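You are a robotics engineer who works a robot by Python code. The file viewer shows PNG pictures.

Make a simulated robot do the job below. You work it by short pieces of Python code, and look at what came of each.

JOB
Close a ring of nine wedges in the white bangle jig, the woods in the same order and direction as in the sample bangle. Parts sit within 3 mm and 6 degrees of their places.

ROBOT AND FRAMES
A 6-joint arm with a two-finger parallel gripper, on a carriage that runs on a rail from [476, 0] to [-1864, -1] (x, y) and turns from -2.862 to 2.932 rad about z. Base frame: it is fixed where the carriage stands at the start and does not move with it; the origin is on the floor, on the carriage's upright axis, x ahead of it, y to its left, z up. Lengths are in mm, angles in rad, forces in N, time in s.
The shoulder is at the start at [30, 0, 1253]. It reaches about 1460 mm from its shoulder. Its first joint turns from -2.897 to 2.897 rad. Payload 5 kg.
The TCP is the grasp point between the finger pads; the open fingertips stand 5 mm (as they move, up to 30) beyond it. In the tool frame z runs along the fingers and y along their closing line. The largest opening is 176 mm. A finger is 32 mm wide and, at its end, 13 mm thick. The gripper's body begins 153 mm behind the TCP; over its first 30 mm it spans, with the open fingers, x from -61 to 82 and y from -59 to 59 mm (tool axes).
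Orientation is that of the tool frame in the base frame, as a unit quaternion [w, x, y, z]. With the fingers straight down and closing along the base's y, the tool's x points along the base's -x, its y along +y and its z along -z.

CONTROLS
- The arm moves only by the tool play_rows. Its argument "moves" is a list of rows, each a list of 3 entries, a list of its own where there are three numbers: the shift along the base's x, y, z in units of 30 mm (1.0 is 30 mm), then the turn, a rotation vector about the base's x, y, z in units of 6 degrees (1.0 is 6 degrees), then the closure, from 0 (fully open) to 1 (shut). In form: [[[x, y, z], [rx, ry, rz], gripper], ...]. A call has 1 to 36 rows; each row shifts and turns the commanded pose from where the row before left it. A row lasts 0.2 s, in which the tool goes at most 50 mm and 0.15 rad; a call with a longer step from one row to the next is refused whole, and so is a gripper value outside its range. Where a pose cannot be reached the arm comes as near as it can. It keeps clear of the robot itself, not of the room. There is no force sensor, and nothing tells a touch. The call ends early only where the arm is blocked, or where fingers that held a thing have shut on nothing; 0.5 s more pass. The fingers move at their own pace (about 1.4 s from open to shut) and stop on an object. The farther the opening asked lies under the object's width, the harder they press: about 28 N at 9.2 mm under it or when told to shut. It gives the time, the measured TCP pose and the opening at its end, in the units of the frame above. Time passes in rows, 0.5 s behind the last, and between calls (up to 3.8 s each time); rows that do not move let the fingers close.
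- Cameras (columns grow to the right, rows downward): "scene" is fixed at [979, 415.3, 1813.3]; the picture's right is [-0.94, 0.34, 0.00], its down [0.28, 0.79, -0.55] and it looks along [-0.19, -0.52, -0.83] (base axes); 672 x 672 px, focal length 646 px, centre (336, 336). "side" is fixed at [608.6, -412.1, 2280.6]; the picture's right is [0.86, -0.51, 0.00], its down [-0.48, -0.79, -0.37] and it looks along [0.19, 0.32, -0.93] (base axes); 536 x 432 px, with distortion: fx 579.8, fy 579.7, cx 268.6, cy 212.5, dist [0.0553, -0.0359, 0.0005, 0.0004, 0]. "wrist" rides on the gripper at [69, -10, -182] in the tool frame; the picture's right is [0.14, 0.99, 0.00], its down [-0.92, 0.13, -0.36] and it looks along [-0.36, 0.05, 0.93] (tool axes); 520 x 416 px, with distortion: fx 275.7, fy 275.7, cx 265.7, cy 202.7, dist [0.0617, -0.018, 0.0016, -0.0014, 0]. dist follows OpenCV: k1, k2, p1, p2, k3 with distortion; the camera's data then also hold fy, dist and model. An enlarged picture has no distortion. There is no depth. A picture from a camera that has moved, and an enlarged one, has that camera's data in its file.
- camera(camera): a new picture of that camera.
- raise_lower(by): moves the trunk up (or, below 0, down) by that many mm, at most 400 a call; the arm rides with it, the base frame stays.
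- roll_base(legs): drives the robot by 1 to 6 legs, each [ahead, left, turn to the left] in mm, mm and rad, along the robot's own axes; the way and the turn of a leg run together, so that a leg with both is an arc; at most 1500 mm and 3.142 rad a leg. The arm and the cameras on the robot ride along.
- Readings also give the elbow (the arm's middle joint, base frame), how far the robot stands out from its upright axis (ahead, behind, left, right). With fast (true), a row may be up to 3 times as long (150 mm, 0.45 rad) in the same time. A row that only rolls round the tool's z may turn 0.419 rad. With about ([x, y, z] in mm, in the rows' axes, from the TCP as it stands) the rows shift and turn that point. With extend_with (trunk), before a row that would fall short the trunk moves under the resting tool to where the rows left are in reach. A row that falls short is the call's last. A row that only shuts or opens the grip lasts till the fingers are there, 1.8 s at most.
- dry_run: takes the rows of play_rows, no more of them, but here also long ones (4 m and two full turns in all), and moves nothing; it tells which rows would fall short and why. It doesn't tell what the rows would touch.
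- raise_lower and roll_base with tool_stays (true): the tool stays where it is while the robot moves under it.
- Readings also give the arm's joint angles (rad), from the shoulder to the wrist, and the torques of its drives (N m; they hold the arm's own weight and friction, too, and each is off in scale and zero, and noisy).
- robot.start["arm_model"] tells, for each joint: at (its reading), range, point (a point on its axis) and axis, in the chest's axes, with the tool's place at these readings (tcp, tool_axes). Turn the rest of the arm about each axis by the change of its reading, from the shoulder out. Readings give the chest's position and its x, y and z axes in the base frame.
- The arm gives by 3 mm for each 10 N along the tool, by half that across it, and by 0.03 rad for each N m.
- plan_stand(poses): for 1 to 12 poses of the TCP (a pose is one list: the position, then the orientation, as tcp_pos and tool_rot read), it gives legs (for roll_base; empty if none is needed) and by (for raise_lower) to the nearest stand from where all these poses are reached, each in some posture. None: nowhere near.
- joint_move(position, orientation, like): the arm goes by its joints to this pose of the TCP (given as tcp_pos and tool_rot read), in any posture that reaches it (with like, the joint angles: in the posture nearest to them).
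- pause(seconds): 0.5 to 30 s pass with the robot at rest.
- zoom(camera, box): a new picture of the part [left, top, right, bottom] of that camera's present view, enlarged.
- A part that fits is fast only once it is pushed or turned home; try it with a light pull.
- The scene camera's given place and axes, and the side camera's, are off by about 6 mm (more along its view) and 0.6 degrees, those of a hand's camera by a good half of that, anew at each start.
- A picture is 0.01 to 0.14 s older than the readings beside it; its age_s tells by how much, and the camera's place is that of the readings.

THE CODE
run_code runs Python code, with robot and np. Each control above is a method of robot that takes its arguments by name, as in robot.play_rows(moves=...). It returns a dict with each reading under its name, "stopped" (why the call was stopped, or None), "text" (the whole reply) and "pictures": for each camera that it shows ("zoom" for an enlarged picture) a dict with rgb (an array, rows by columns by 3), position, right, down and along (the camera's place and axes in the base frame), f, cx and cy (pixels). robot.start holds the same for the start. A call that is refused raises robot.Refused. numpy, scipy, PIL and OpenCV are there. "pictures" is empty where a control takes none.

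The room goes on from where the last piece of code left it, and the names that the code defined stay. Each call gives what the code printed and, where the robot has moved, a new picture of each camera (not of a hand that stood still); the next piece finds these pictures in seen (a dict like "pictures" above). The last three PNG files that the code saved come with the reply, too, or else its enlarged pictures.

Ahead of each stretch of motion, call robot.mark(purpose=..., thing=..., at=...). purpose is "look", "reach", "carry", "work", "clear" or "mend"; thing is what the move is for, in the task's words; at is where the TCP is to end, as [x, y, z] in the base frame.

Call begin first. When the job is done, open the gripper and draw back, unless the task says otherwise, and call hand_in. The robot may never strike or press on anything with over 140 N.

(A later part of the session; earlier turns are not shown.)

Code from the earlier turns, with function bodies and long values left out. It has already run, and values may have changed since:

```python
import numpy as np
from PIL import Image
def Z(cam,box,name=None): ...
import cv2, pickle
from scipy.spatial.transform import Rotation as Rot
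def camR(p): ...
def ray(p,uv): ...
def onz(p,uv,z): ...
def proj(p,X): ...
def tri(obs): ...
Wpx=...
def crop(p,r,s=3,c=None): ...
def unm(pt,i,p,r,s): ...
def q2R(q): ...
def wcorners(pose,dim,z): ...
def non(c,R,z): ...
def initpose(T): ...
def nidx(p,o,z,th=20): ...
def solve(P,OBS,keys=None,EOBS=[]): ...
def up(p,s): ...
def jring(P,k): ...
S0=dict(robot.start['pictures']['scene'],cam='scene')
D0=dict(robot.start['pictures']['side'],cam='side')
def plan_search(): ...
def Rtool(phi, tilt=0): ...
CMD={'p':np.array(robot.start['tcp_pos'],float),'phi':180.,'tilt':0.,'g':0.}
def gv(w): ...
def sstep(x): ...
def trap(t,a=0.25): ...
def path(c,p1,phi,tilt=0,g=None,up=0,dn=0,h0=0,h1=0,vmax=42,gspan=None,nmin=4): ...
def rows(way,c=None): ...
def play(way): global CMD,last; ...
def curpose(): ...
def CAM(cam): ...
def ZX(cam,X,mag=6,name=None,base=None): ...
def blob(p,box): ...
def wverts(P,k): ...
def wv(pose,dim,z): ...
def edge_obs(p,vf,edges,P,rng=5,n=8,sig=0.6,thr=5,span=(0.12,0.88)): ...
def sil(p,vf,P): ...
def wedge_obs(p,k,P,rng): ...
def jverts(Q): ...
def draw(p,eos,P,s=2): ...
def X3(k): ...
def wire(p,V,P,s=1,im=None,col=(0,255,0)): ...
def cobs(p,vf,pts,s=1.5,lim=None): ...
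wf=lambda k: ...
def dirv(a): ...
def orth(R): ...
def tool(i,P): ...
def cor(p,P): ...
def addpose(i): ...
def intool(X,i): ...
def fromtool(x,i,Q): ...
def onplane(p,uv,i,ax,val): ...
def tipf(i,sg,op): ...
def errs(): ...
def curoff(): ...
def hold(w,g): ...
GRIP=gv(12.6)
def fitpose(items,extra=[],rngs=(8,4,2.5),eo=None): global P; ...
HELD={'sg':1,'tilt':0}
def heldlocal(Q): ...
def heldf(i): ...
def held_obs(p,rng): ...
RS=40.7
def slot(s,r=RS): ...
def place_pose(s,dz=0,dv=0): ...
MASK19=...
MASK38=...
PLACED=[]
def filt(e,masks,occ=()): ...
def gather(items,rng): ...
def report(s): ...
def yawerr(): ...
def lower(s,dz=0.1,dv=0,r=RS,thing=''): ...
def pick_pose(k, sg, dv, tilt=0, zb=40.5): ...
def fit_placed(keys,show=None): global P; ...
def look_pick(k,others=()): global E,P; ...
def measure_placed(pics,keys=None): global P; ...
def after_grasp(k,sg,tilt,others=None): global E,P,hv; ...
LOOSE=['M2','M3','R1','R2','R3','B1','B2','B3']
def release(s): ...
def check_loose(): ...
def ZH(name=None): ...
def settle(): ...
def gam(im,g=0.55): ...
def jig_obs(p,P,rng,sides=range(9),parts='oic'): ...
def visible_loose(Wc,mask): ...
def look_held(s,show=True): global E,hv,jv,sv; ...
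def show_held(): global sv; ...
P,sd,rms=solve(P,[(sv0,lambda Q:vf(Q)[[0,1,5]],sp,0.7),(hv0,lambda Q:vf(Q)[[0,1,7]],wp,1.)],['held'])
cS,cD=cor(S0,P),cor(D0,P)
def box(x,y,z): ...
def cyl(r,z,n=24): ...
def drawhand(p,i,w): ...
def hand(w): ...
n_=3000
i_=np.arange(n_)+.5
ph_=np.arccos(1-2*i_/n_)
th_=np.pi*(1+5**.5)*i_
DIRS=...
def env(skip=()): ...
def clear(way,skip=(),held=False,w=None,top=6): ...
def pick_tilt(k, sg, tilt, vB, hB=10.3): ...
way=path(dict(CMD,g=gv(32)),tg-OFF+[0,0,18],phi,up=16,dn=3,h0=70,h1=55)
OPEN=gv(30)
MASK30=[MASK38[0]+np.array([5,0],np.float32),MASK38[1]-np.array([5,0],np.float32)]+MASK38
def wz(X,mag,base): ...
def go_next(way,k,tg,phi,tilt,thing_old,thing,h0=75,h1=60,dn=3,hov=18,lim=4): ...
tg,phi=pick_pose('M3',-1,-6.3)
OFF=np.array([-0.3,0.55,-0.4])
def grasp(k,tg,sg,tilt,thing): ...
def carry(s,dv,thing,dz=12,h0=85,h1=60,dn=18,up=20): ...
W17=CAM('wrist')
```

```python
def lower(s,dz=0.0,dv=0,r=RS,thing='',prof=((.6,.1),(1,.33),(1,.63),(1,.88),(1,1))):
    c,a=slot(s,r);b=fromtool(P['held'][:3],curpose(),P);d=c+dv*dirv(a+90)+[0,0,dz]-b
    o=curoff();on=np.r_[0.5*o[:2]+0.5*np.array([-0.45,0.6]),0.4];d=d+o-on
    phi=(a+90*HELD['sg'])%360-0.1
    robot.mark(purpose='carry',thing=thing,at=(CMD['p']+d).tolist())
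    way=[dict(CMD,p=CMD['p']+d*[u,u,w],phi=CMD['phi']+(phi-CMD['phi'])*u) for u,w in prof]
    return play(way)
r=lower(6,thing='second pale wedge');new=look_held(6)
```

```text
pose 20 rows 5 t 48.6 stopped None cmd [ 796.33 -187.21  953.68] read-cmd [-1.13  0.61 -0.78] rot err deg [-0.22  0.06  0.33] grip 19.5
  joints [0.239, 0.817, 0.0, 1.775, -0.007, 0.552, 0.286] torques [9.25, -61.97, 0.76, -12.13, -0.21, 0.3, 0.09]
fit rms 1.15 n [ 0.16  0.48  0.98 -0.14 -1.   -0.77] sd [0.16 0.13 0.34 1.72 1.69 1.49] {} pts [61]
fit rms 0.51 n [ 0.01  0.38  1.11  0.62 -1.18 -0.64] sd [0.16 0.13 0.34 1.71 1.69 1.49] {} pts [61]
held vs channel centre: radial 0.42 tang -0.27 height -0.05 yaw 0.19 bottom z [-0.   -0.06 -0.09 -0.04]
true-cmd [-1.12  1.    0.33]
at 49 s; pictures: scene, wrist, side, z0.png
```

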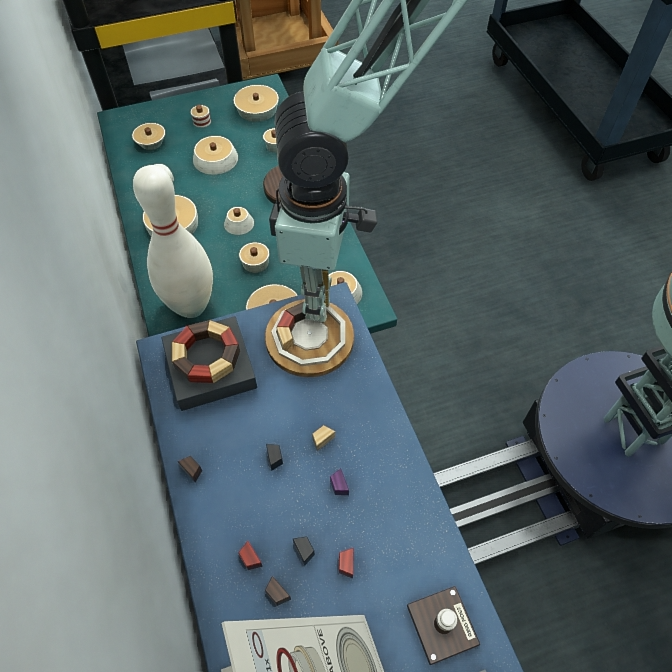

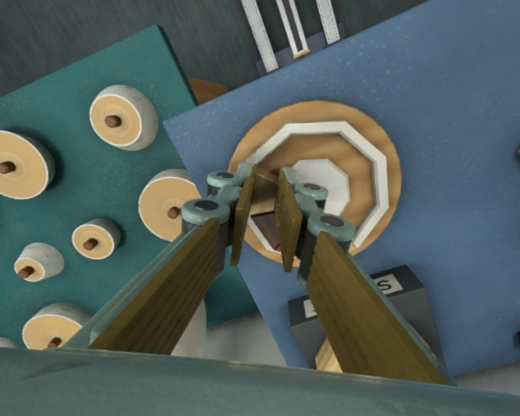

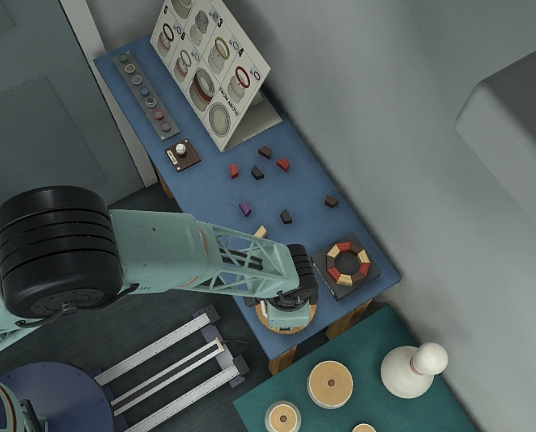

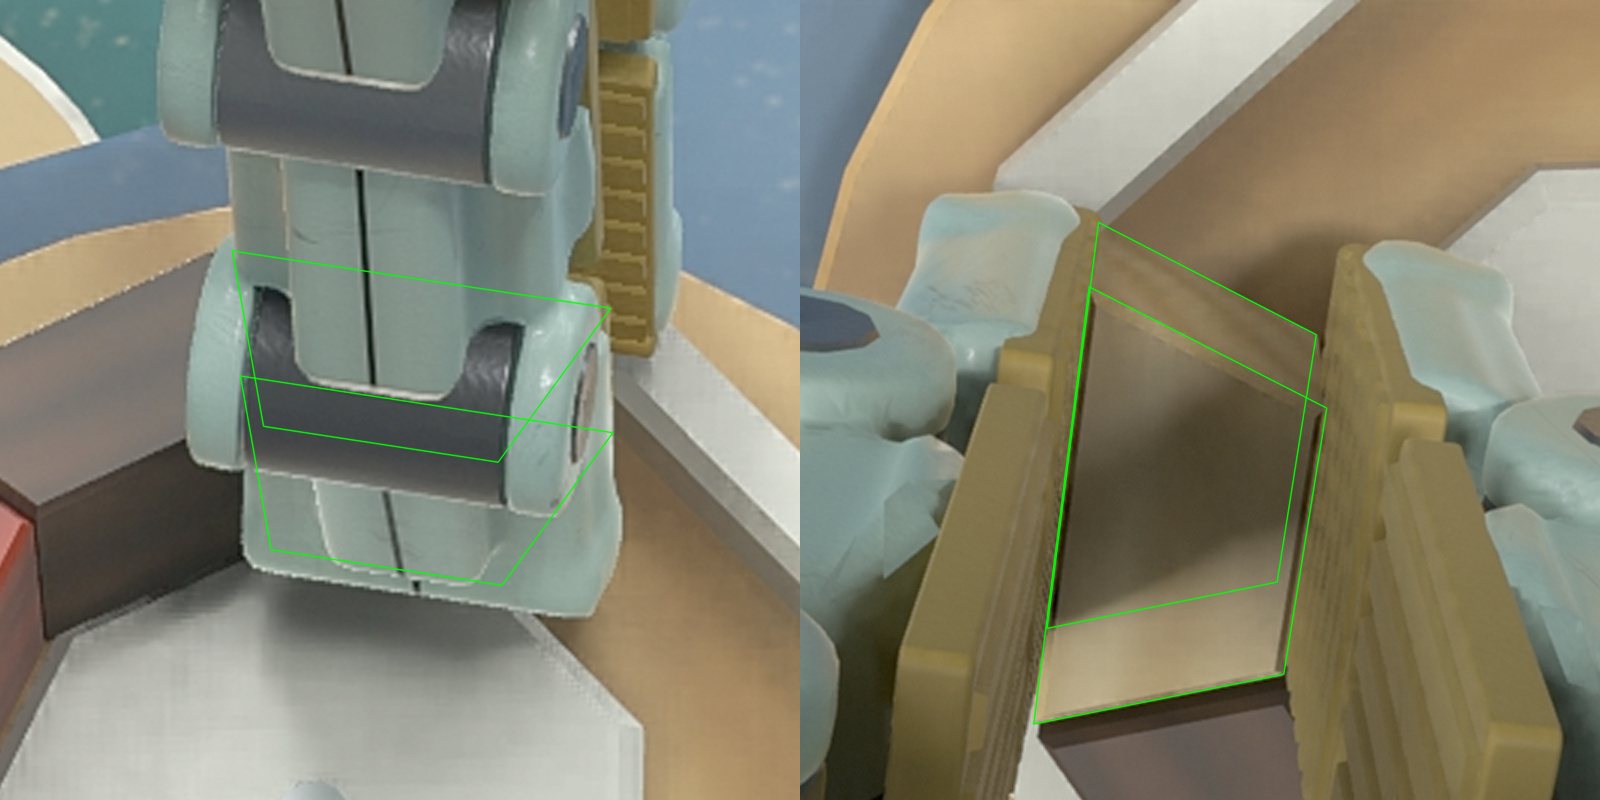

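```python
_=check_loose()
tg,phi=pick_tilt('B1',1,30,11);print(tg,phi)
w2=path(dict(CMD,g=gv(29)),tg-OFF+[-4,0,18],phi,tilt=30,up=16,dn=3,h0=85,h1=55,vmax=36)
_=clear(w2,skip=('B1',))
for w in w2[-5:]:print(w['p'],w['tilt'],end=' ');clear([w],skip=('B1',),top=1)
print(robot.dry_run(moves=rows(w2))['text'])
print('table back edge from wrist',onz(cor(W17,P),[(20,127),(100,206),(140,247),(240,348)],899.8))
```

```text
M2 39 median px 0.12; R2 25 median px 0.30; R3 37 median px 0.18; B1 39 median px 0.11; B2 32 median px 0.56; 
[1052.22   20.01  943.34] 116.02521804108731
[('s7', (3.5, 'tip1', 0)), ('jig', (6.3, 'tip-1', 0)), ('wall', (8.5, 'kn1', 16)), ('s8', (17.5, 'tip1', 0)), ('s0', (27.9, 'kn1', 0)), ('sample', (40.3, 'tip-1', 9))]
[1025.01    0.19  993.04] 24.923597285572914 [('wall', (32.2, 'kn1', 0))]
[1038.79   11.49  983.23] 27.508567851205612 [('wall', (18.3, 'kn1', 0))]
[1046.65   17.92  972.93] 29.386450001797172 [('wall', (10.3, 'kn1', 0))]
[1048.52   19.46  964.65] 30.0 [('wall', (8.5, 'kn1', 0))]
[1048.52   19.46  961.74] 30.0 [('wall', (8.5, 'kn1', 0))]
every row is in reach
table back edge from wrist [[1096.51 -192.67  899.8 ]
 [1096.4  -107.87  899.8 ]
 [1097.01  -55.47  899.8 ]
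 [1094.42  107.27  899.8 ]]
at 49 s; pictures: scene, wrist, side, 233_zoom.png, 234_zoom.png, 235_zoom.png
```

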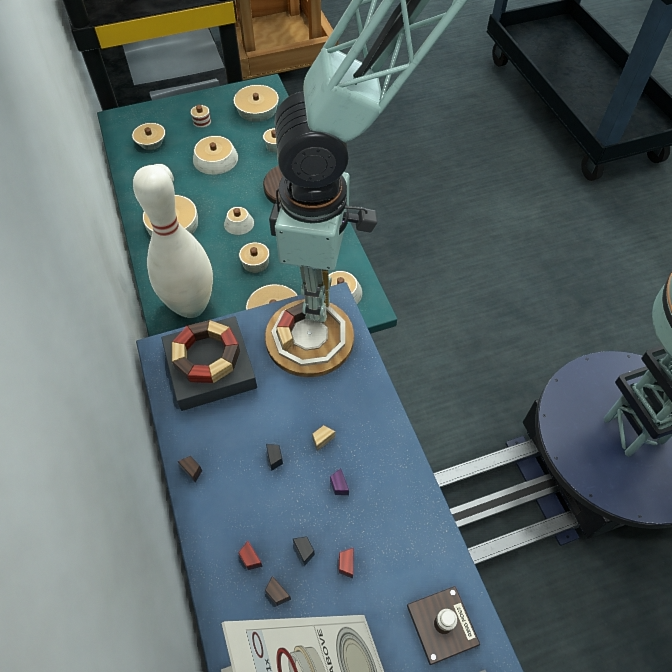

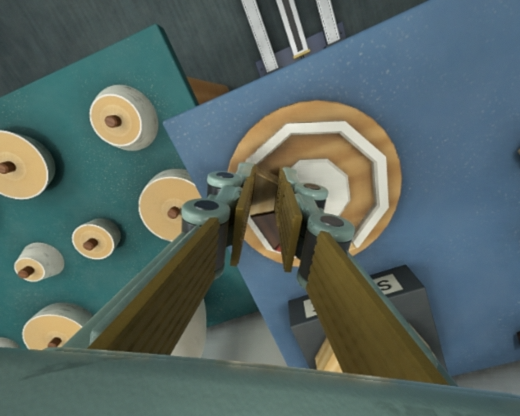

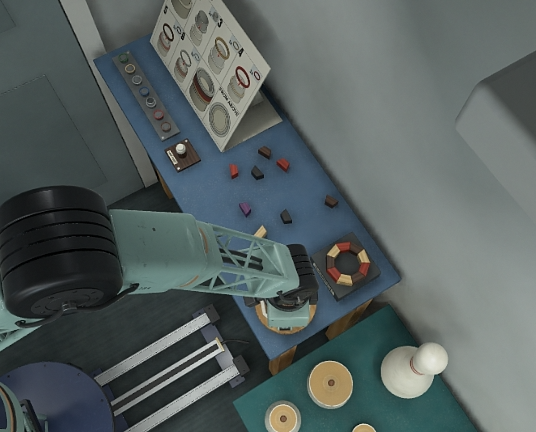

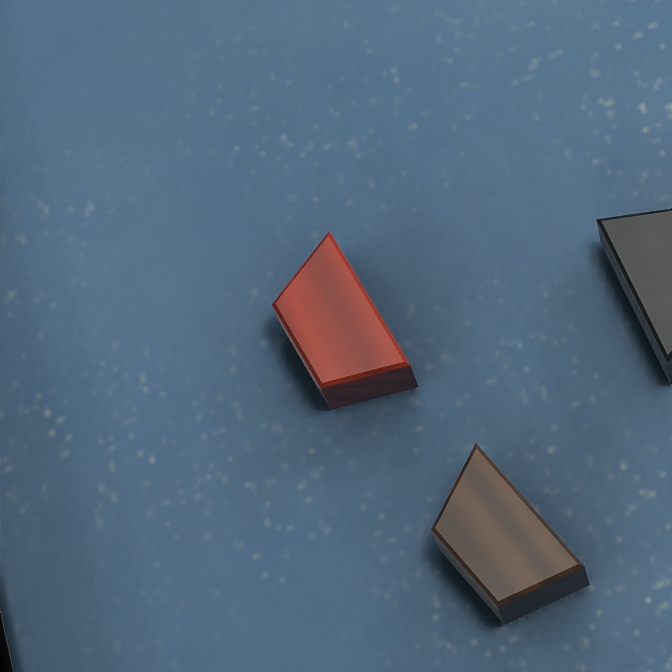

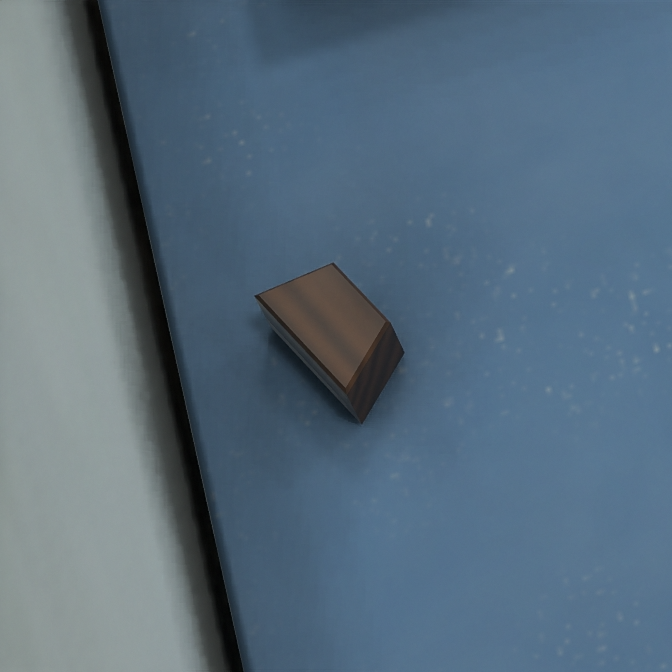

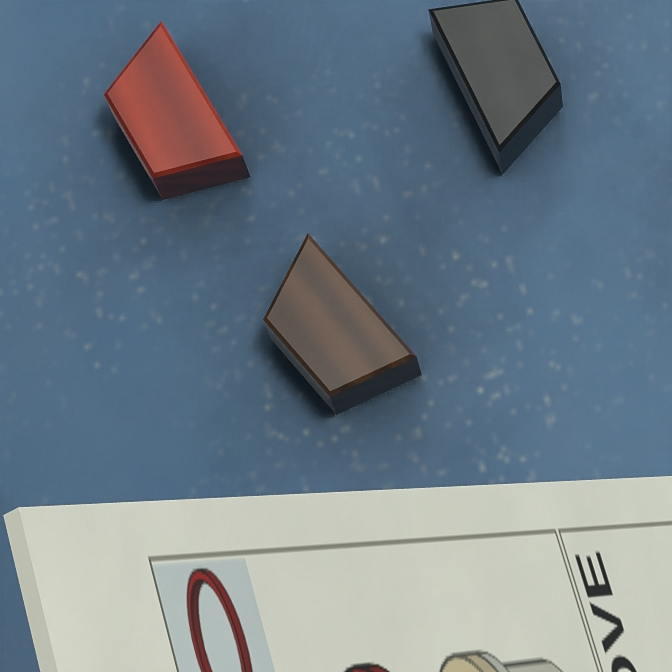

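```python
OPEN=gv(29)
way=release(6)
w2=path(way[-1],tg-OFF+[-4,0,18],phi,tilt=30,up=16,dn=3,h0=85,h1=55,vmax=36)
robot.mark(purpose='clear',thing='second pale wedge',at=way[-1]['p'].tolist());play(way)
robot.mark(purpose='reach',thing='second brown wedge',at=tg.tolist());r=play(w2)
settle();ja,jb=look_pick('B1',('R3','M2'))
a=ZX('scene',[1055,30,990],3.5,base=S0);b=ZX('side',[1055,30,990],3.5,base=D0)
Image.fromarray(np.hstack([a['rgb'],cv2.resize(b['rgb'],(830,672))])).save('z1.png')
```

```text
pose 21 rows 1 t 49.4 stopped None cmd [ 796.33 -187.21  953.68] read-cmd [-1.43  0.01 -0.48] rot err deg [-0.08  0.14 -0.15] grip 29.2
  joints [0.239, 0.817, 0.0, 1.777, -0.002, 0.55, 0.286] torques [6.73, -63.53, 1.38, -13.38, 0.05, 0.32, 0.26]
pose 22 rows 17 t 53.2 stopped None cmd [1048.52   19.46  961.74] read-cmd [ 0.98 -0.26  0.06] rot err deg [ 0.15 -0.    0.03] grip 29.2
  joints [-0.176, 1.049, 0.0, 1.271, -0.726, 0.808, 1.803] torques [7.25, -78.37, 1.01, -17.6, -1.11, 0.68, 0.21]
fit rms 0.49 n [-0.35  1.23  0.2   0.07  1.11 -2.21] sd [0.13 0.16 0.2  1.73 1.52 1.25] {} pts [46]
wedge in tool [19.28  2.59 60.7 ] true-cmd [0.62 0.97 0.26]
at 53 s; pictures: scene, wrist, side, z0.png, z1.png
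```

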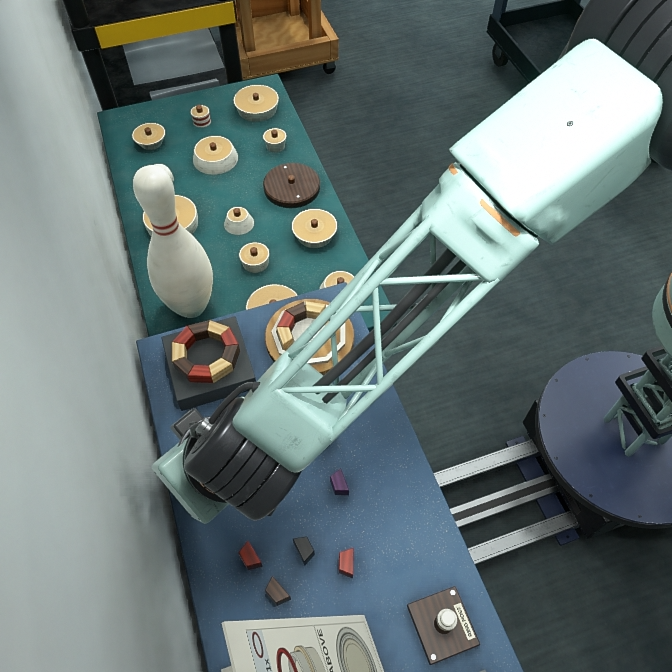

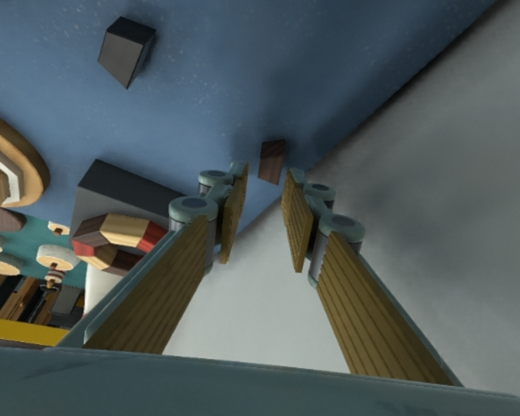

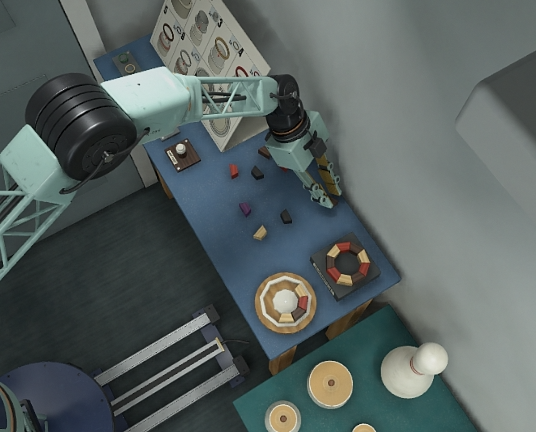

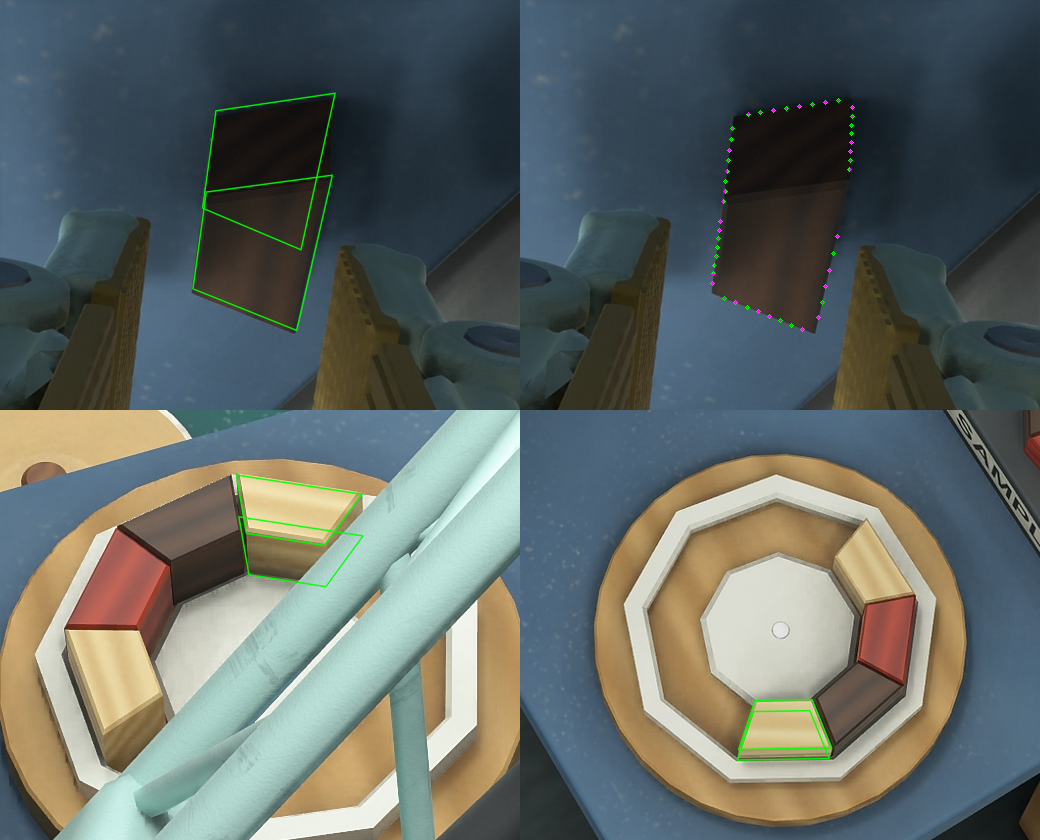

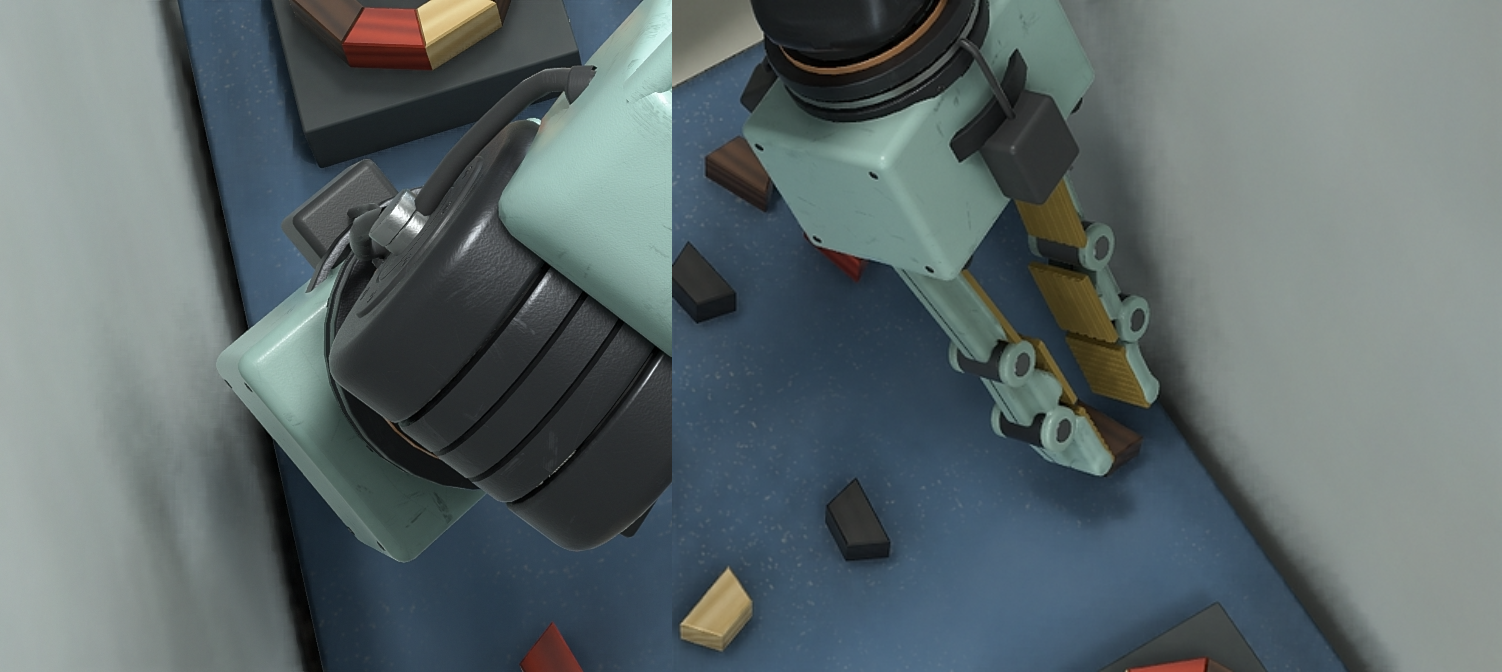

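```python
r=grasp('B1',tg,1,30,'second brown wedge')
def corner_rel():
    R=Rtool(180,HELD['tilt']+P['held'][3])
    for n,x in(('low',16),('high',-16)):
        d=R@(np.array([x,0,29.2])-P['held'][:3]);print(n,'pad corner: along %.2f height %.2f'%(-d[0],d[2]))
corner_rel()
Image.fromarray(wire(hv,heldf(curpose())(P),P,2,gam(up(hv,2)))).save('z1.png')
b=ZX('side',X3('B1'),base=D0);Image.fromarray(wire(b,heldf(curpose())(P),P,2,gam(up(b,2),.7))).save('z0.png')
```

```text
pose 23 rows 5 t 55.0 stopped None cmd [1052.34   19.38  943.44] read-cmd [-0.44  0.42 -1.24] rot err deg [ 0.15 -0.    0.03] grip 19.1
  joints [-0.176, 1.072, 0.0, 1.264, -0.737, 0.796, 1.819] torques [7.21, -77.29, 0.57, -18.02, -0.99, 0.69, 0.12]
refs []
predicted held [10.99  0.33 42.63]
held [10.17 -0.02 42.83  0.19] 0.7705824140739507 true-cmd [-0.44  0.42 -1.24]
low pad corner: along 11.89 height 8.85
high pad corner: along -15.77 height 24.94
at 55 s; pictures: scene, wrist, side, z1.png, z0.png
```

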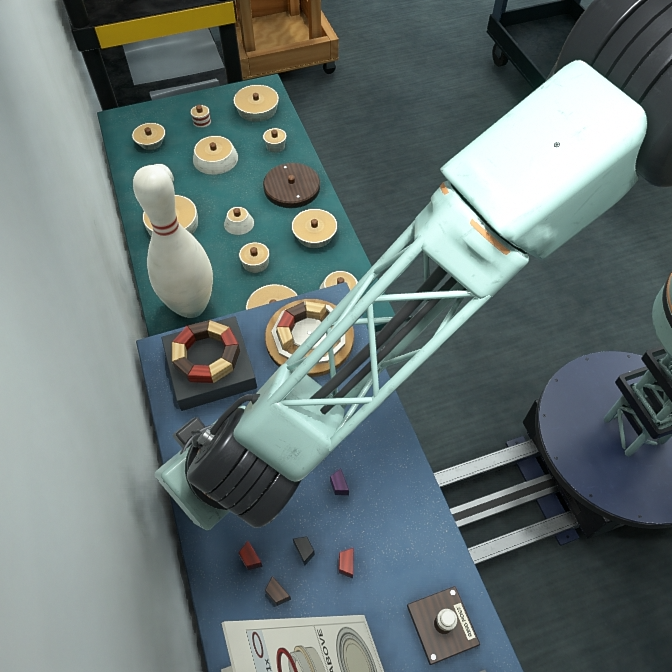

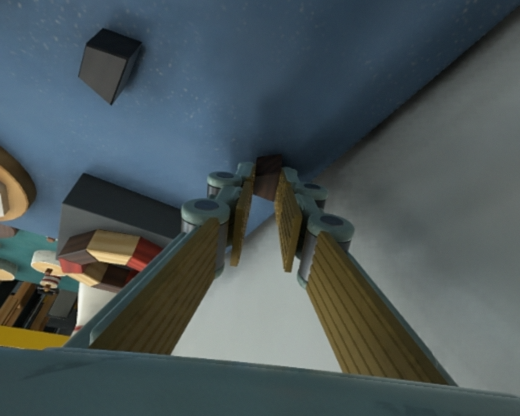

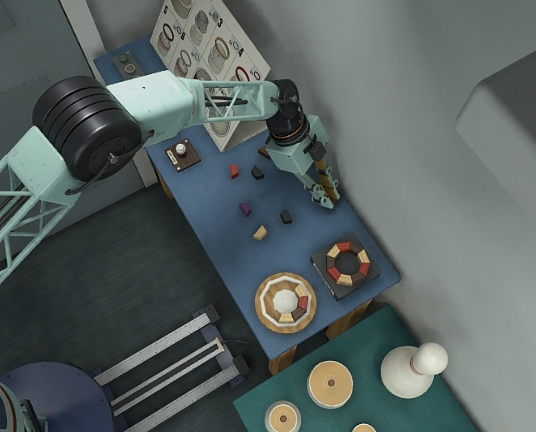

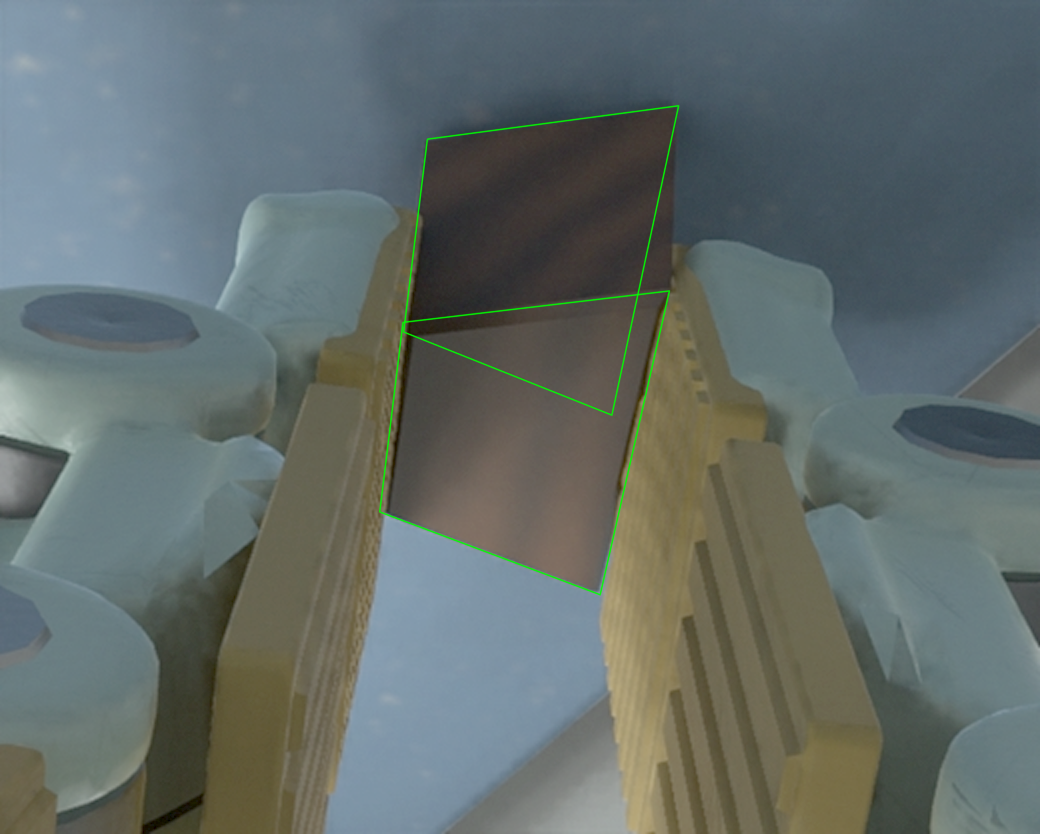

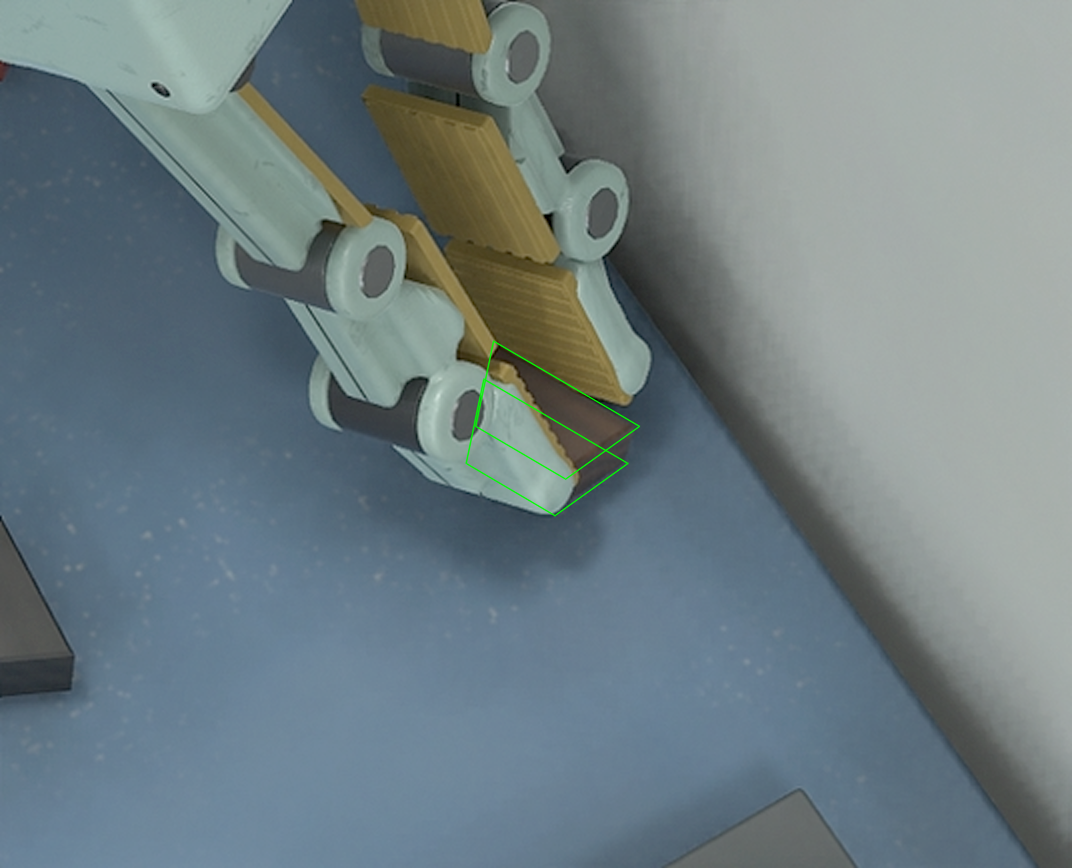

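```python
r=carry(1,2.5,'second brown wedge',h0=85,h1=45,up=16);new=look_held(1)
```

```text
[('s0', (1.8, 'held', 14)), ('jig', (4.5, 'held', 14)), ('wall', (9.1, 'kn1', 0)), ('s8', (22.5, 'tip-1', 14)), ('s7', (34.6, 'tip-1', 13)), ('sample', (35.3, 'held', 7)), ('samplebox', (40.7, 'held', 8)), ('s6', (47.2, 'tip-1', 14))]
pose 24 rows 15 t 58.2 stopped None cmd [ 842.68 -116.72  967.73] read-cmd [-0.18  0.82 -1.13] rot err deg [-0.11  0.26 -0.03] grip 19.1
  joints [-0.016, 0.791, 0.0, 1.977, -1.501, 0.401, 2.313] torques [7.51, -61.65, 0.97, -11.66, -0.19, 1.39, 0.17]
fit rms 0.64 n [-0.36  0.89  0.55  0.04  1.06 -0.37] sd [0.1  0.11 0.2  1.5  1.46 1.38] {} pts [74]
fit rms 0.27 n [-0.37  0.93  0.64  0.28  0.6  -0.65] sd [0.1  0.11 0.2  1.5  1.46 1.38] {} pts [73]
held vs channel centre: radial 0.68 tang 3.66 height 11.88 yaw -0.07 bottom z [11.93 11.99 11.87 11.74]
true-cmd [-0.55  1.75 -0.5 ]
at 58 s; pictures: scene, wrist, side, z0.png
```

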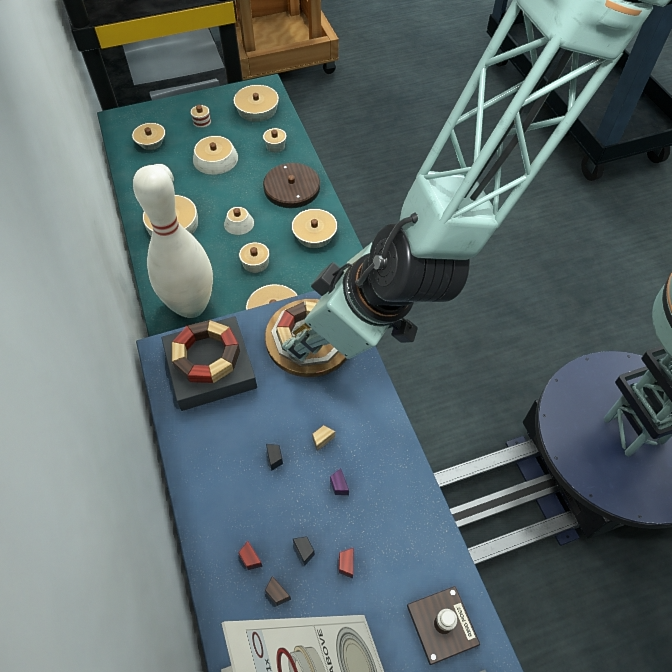

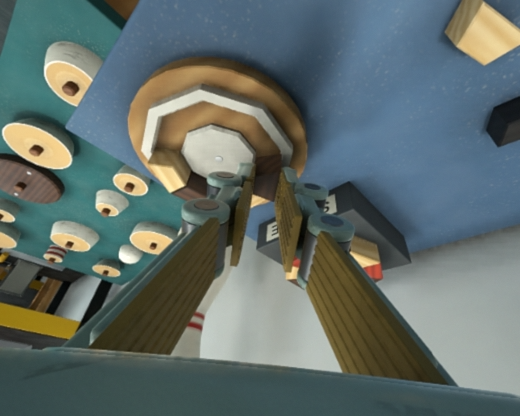

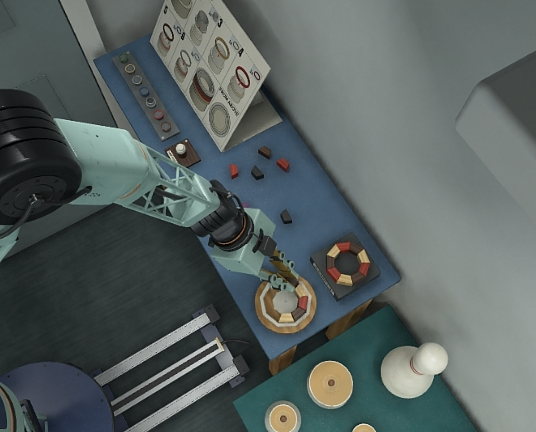

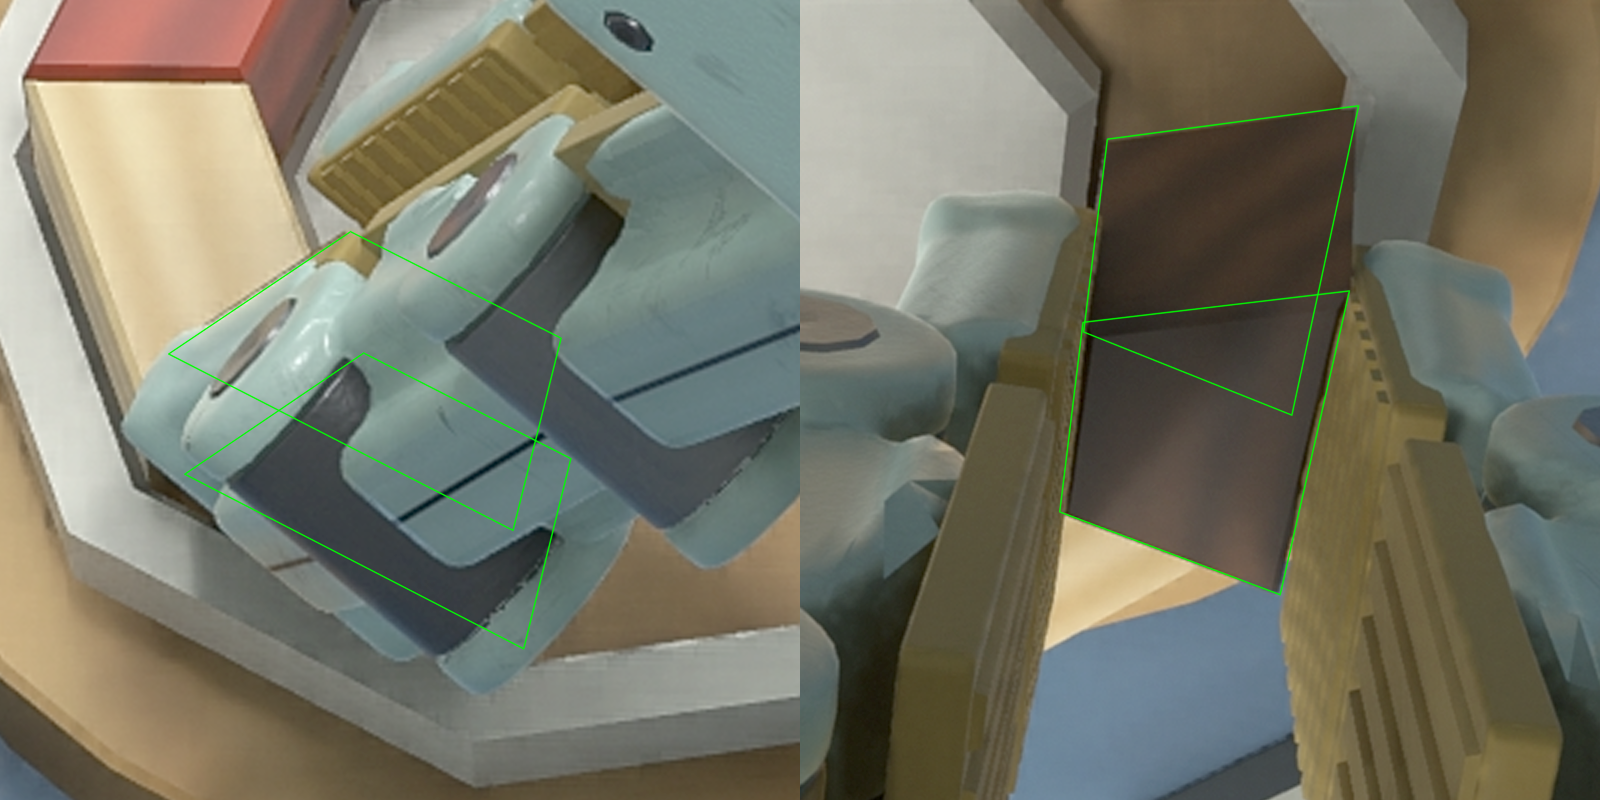

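```python
P['held'][:3]+=0.7*np.array([-0.26,0.04,0.965]);corner_rel();report(1)
r=lower(1,dz=0.2,thing='second brown wedge');new=look_held(1)
b=ZX('side',np.r_[P['jig'][:2],930],base=D0);Image.fromarray(wire(b,heldf(curpose())(P),P,2,gam(up(b,2),.8))).save('z1.png')
```

```text
low pad corner: along 12.39 height 9.34
high pad corner: along -15.27 height 25.43
held vs channel centre: radial 0.71 tang 3.17 height 11.38 yaw -0.07 bottom z [11.43 11.49 11.37 11.24]
pose 25 rows 5 t 59.3 stopped None cmd [ 844.38 -118.81  955.65] read-cmd [-0.68 -0.19  1.15] rot err deg [-0.21 -0.21  0.1 ] grip 19.1
  joints [-0.014, 0.806, 0.0, 1.979, -1.567, 0.401, 2.381] torques [6.28, -59.04, 0.94, -10.28, 0.05, 1.12, 0.14]
fit rms 0.56 n [-0.    1.07  0.46  0.27  0.51 -0.57] sd [0.09 0.12 0.23 1.51 1.48 1.39] {} pts [62]
fit rms 0.27 n [ 0.02  1.05  0.43  0.19  0.39 -0.91] sd [0.09 0.12 0.23 1.51 1.48 1.38] {} pts [62]
held vs channel centre: radial 0.23 tang -0.43 height 1.46 yaw -0.05 bottom z [1.44 1.44 1.48 1.49]
true-cmd [-0.66  0.86  1.57]
at 59 s; pictures: scene, wrist, side, z0.png, z1.png
```

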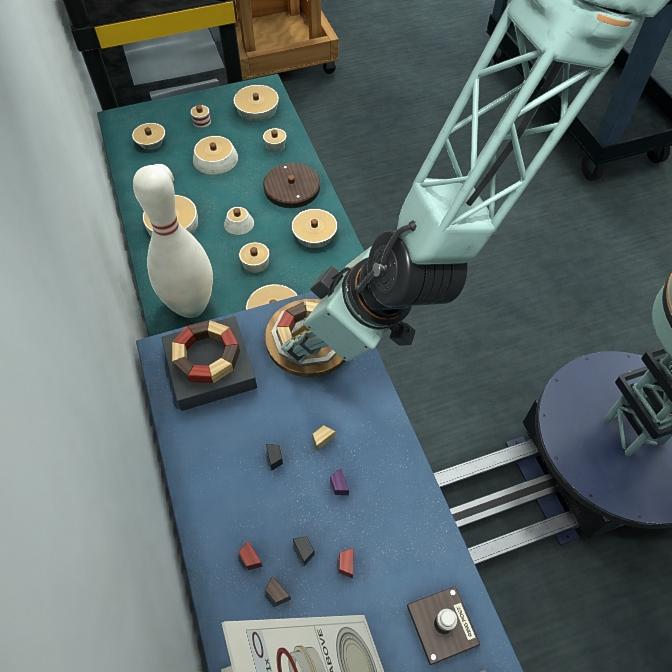

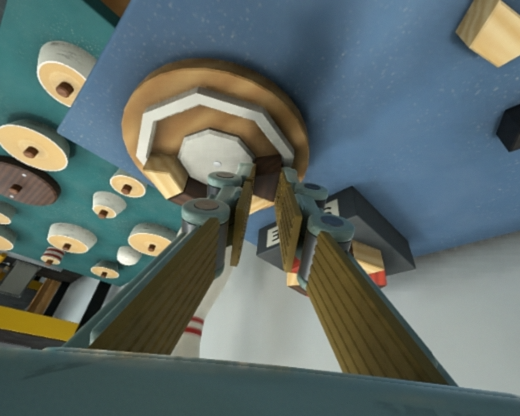

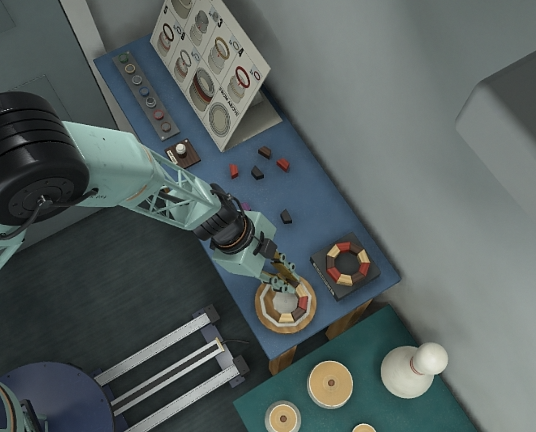

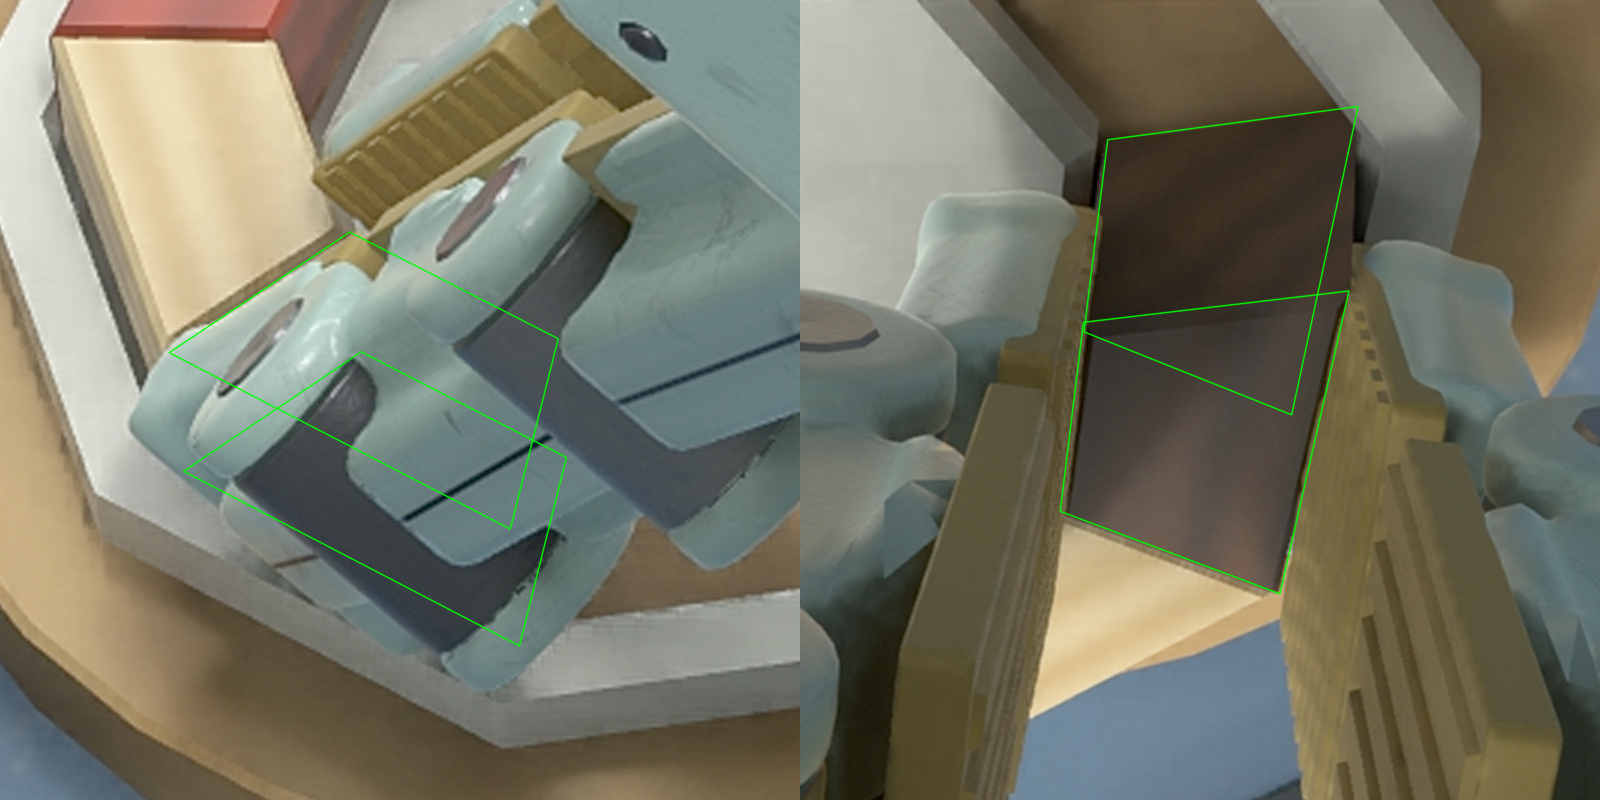

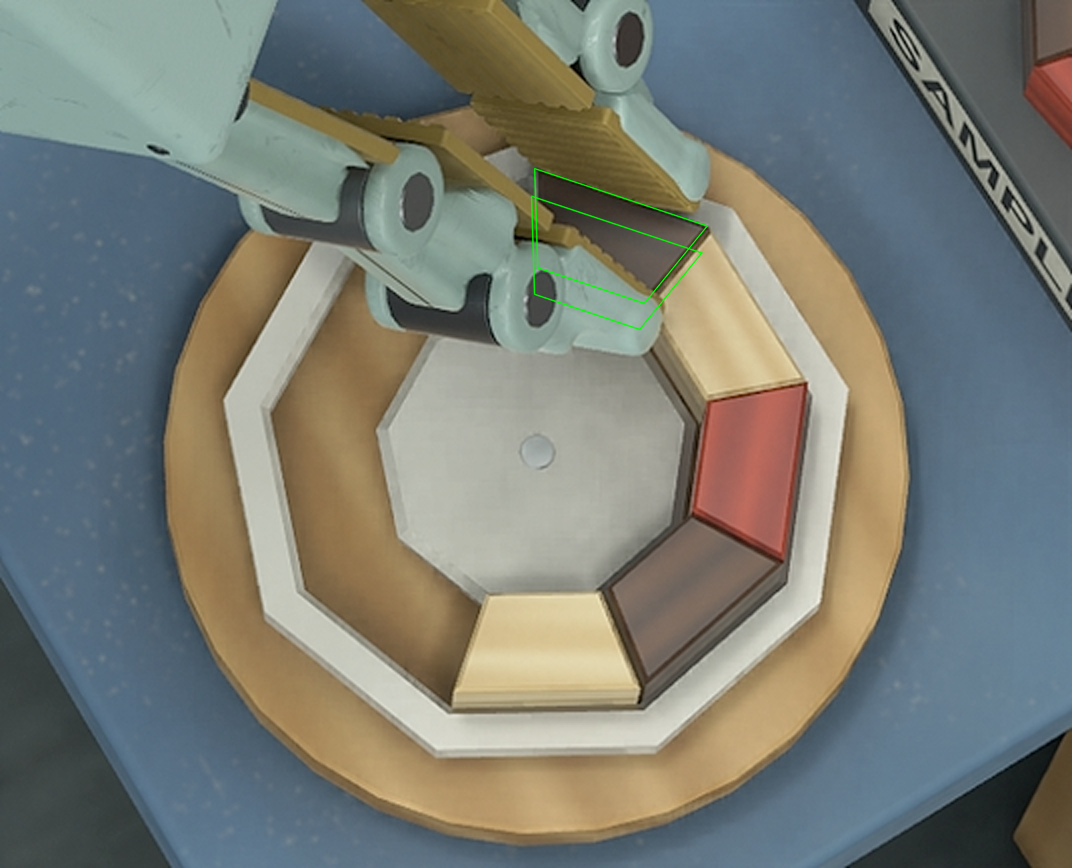

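```python
def Rw(w):
    ld=w.get('ld',w['phi']);return Rot.from_rotvec(np.cross([0,0,1.],dirv(ld))*np.radians(w['tilt'])).as_matrix()@Rtool(w['phi'],0)
def rows(way,c=None):
    c=c or CMD;out=[]
    for w in way:
        rv=Rot.from_matrix(Rw(w)@Rw(c).T).as_rotvec()
        out.append([((w['p']-c['p'])/30).tolist(),(np.degrees(rv)/6).tolist(),float(w['g'])]);c=w
    return out
def clear(way,skip=(),held=False,w=None,top=6):
    Ev=env(skip);best={}
    for j,c in enumerate(way):
        H=hand(w or max(19,176*(1-c['g'])));R=Rw(c)
        if held:H['held']=heldlocal(P)
        for a,V in H.items():
            m=((V@R.T+c['p'])@DIRS.T).max(0)
            for b,mn in Ev.items():
                d=(mn-m).max()
                if b not in best or d<best[b][0]:best[b]=(round(float(d),1),a,j)
    print(sorted(best.items(),key=lambda x:x[1][0])[:top]);return best
def release(s):
    V=heldf(curpose())(P);b=V[4:8].mean(0);c,a=slot(s)
    P['s%d'%s]=np.r_[b[:2],a];PLACED.append('s%d'%s)
    return hold(CMD,OPEN)
_=check_loose()
OPEN=gv(30)
tg,phi=pick_pose('R3',1,-6.3)
way=release(1)
w2=path(way[-1],tg-OFF+[0,0,18],phi,tilt=0,up=18,dn=3,h0=75,h1=55)
for w in w2:
    if w['tilt']>1e-9:w['ld']=CMD['phi']
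b=clear(w2[3:],skip=('R3','s1'));assert min(v[0] for n,v in b.items() if n[0]!='s' or len(n)>2)>8
robot.mark(purpose='clear',thing='second brown wedge',at=way[-1]['p'].tolist());play(way)
robot.mark(purpose='reach',thing='second red wedge',at=tg.tolist());r=play(w2)
settle();ja,jb=look_pick('R3',('M2','R2'))
```

```text
M2 39 median px 0.11; R2 26 median px 0.28; R3 37 median px 0.17; B2 31 median px 0.55; 
[('s0', (16.6, 'tip-1', 0)), ('jig', (17.3, 'tip1', 0)), ('K2', (20.9, 'tip1', 25)), ('B2', (21.1, 'tip1', 25)), ('s8', (24.0, 'tip-1', 0)), ('wall', (25.5, 'body', 24))]
pose 26 rows 1 t 60.1 stopped None cmd [ 844.38 -118.81  955.65] read-cmd [-1.48 -0.09 -0.55] rot err deg [-0.09 -0.02 -0.03] grip 30.2
  joints [-0.014, 0.808, 0.0, 1.977, -1.555, 0.4, 2.368] torques [7.52, -61.38, 0.53, -11.56, -0.43, 1.48, 0.25]
pose 27 rows 29 t 66.0 stopped None cmd [1009.41  168.06  958.65] read-cmd [1.09 0.64 0.15] rot err deg [-0.25  0.05  0.  ] grip 30.2
  joints [-0.171, 1.058, 0.0, 1.143, -0.003, 0.941, -1.658] torques [7.41, -79.5, 0.75, -18.82, 0.17, 0.35, 0.16]
fit rms 0.48 n [-0.51  0.98 -0.03 -0.63  1.35  0.49] sd [0.06 0.11 0.19 1.48 1.14 0.27] {} pts [38, 19, 8]
wedge in tool [ 6.86  0.93 59.05] true-cmd [0.58 1.62 0.12]
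at 66 s; pictures: scene, wrist, side, z0.png
```

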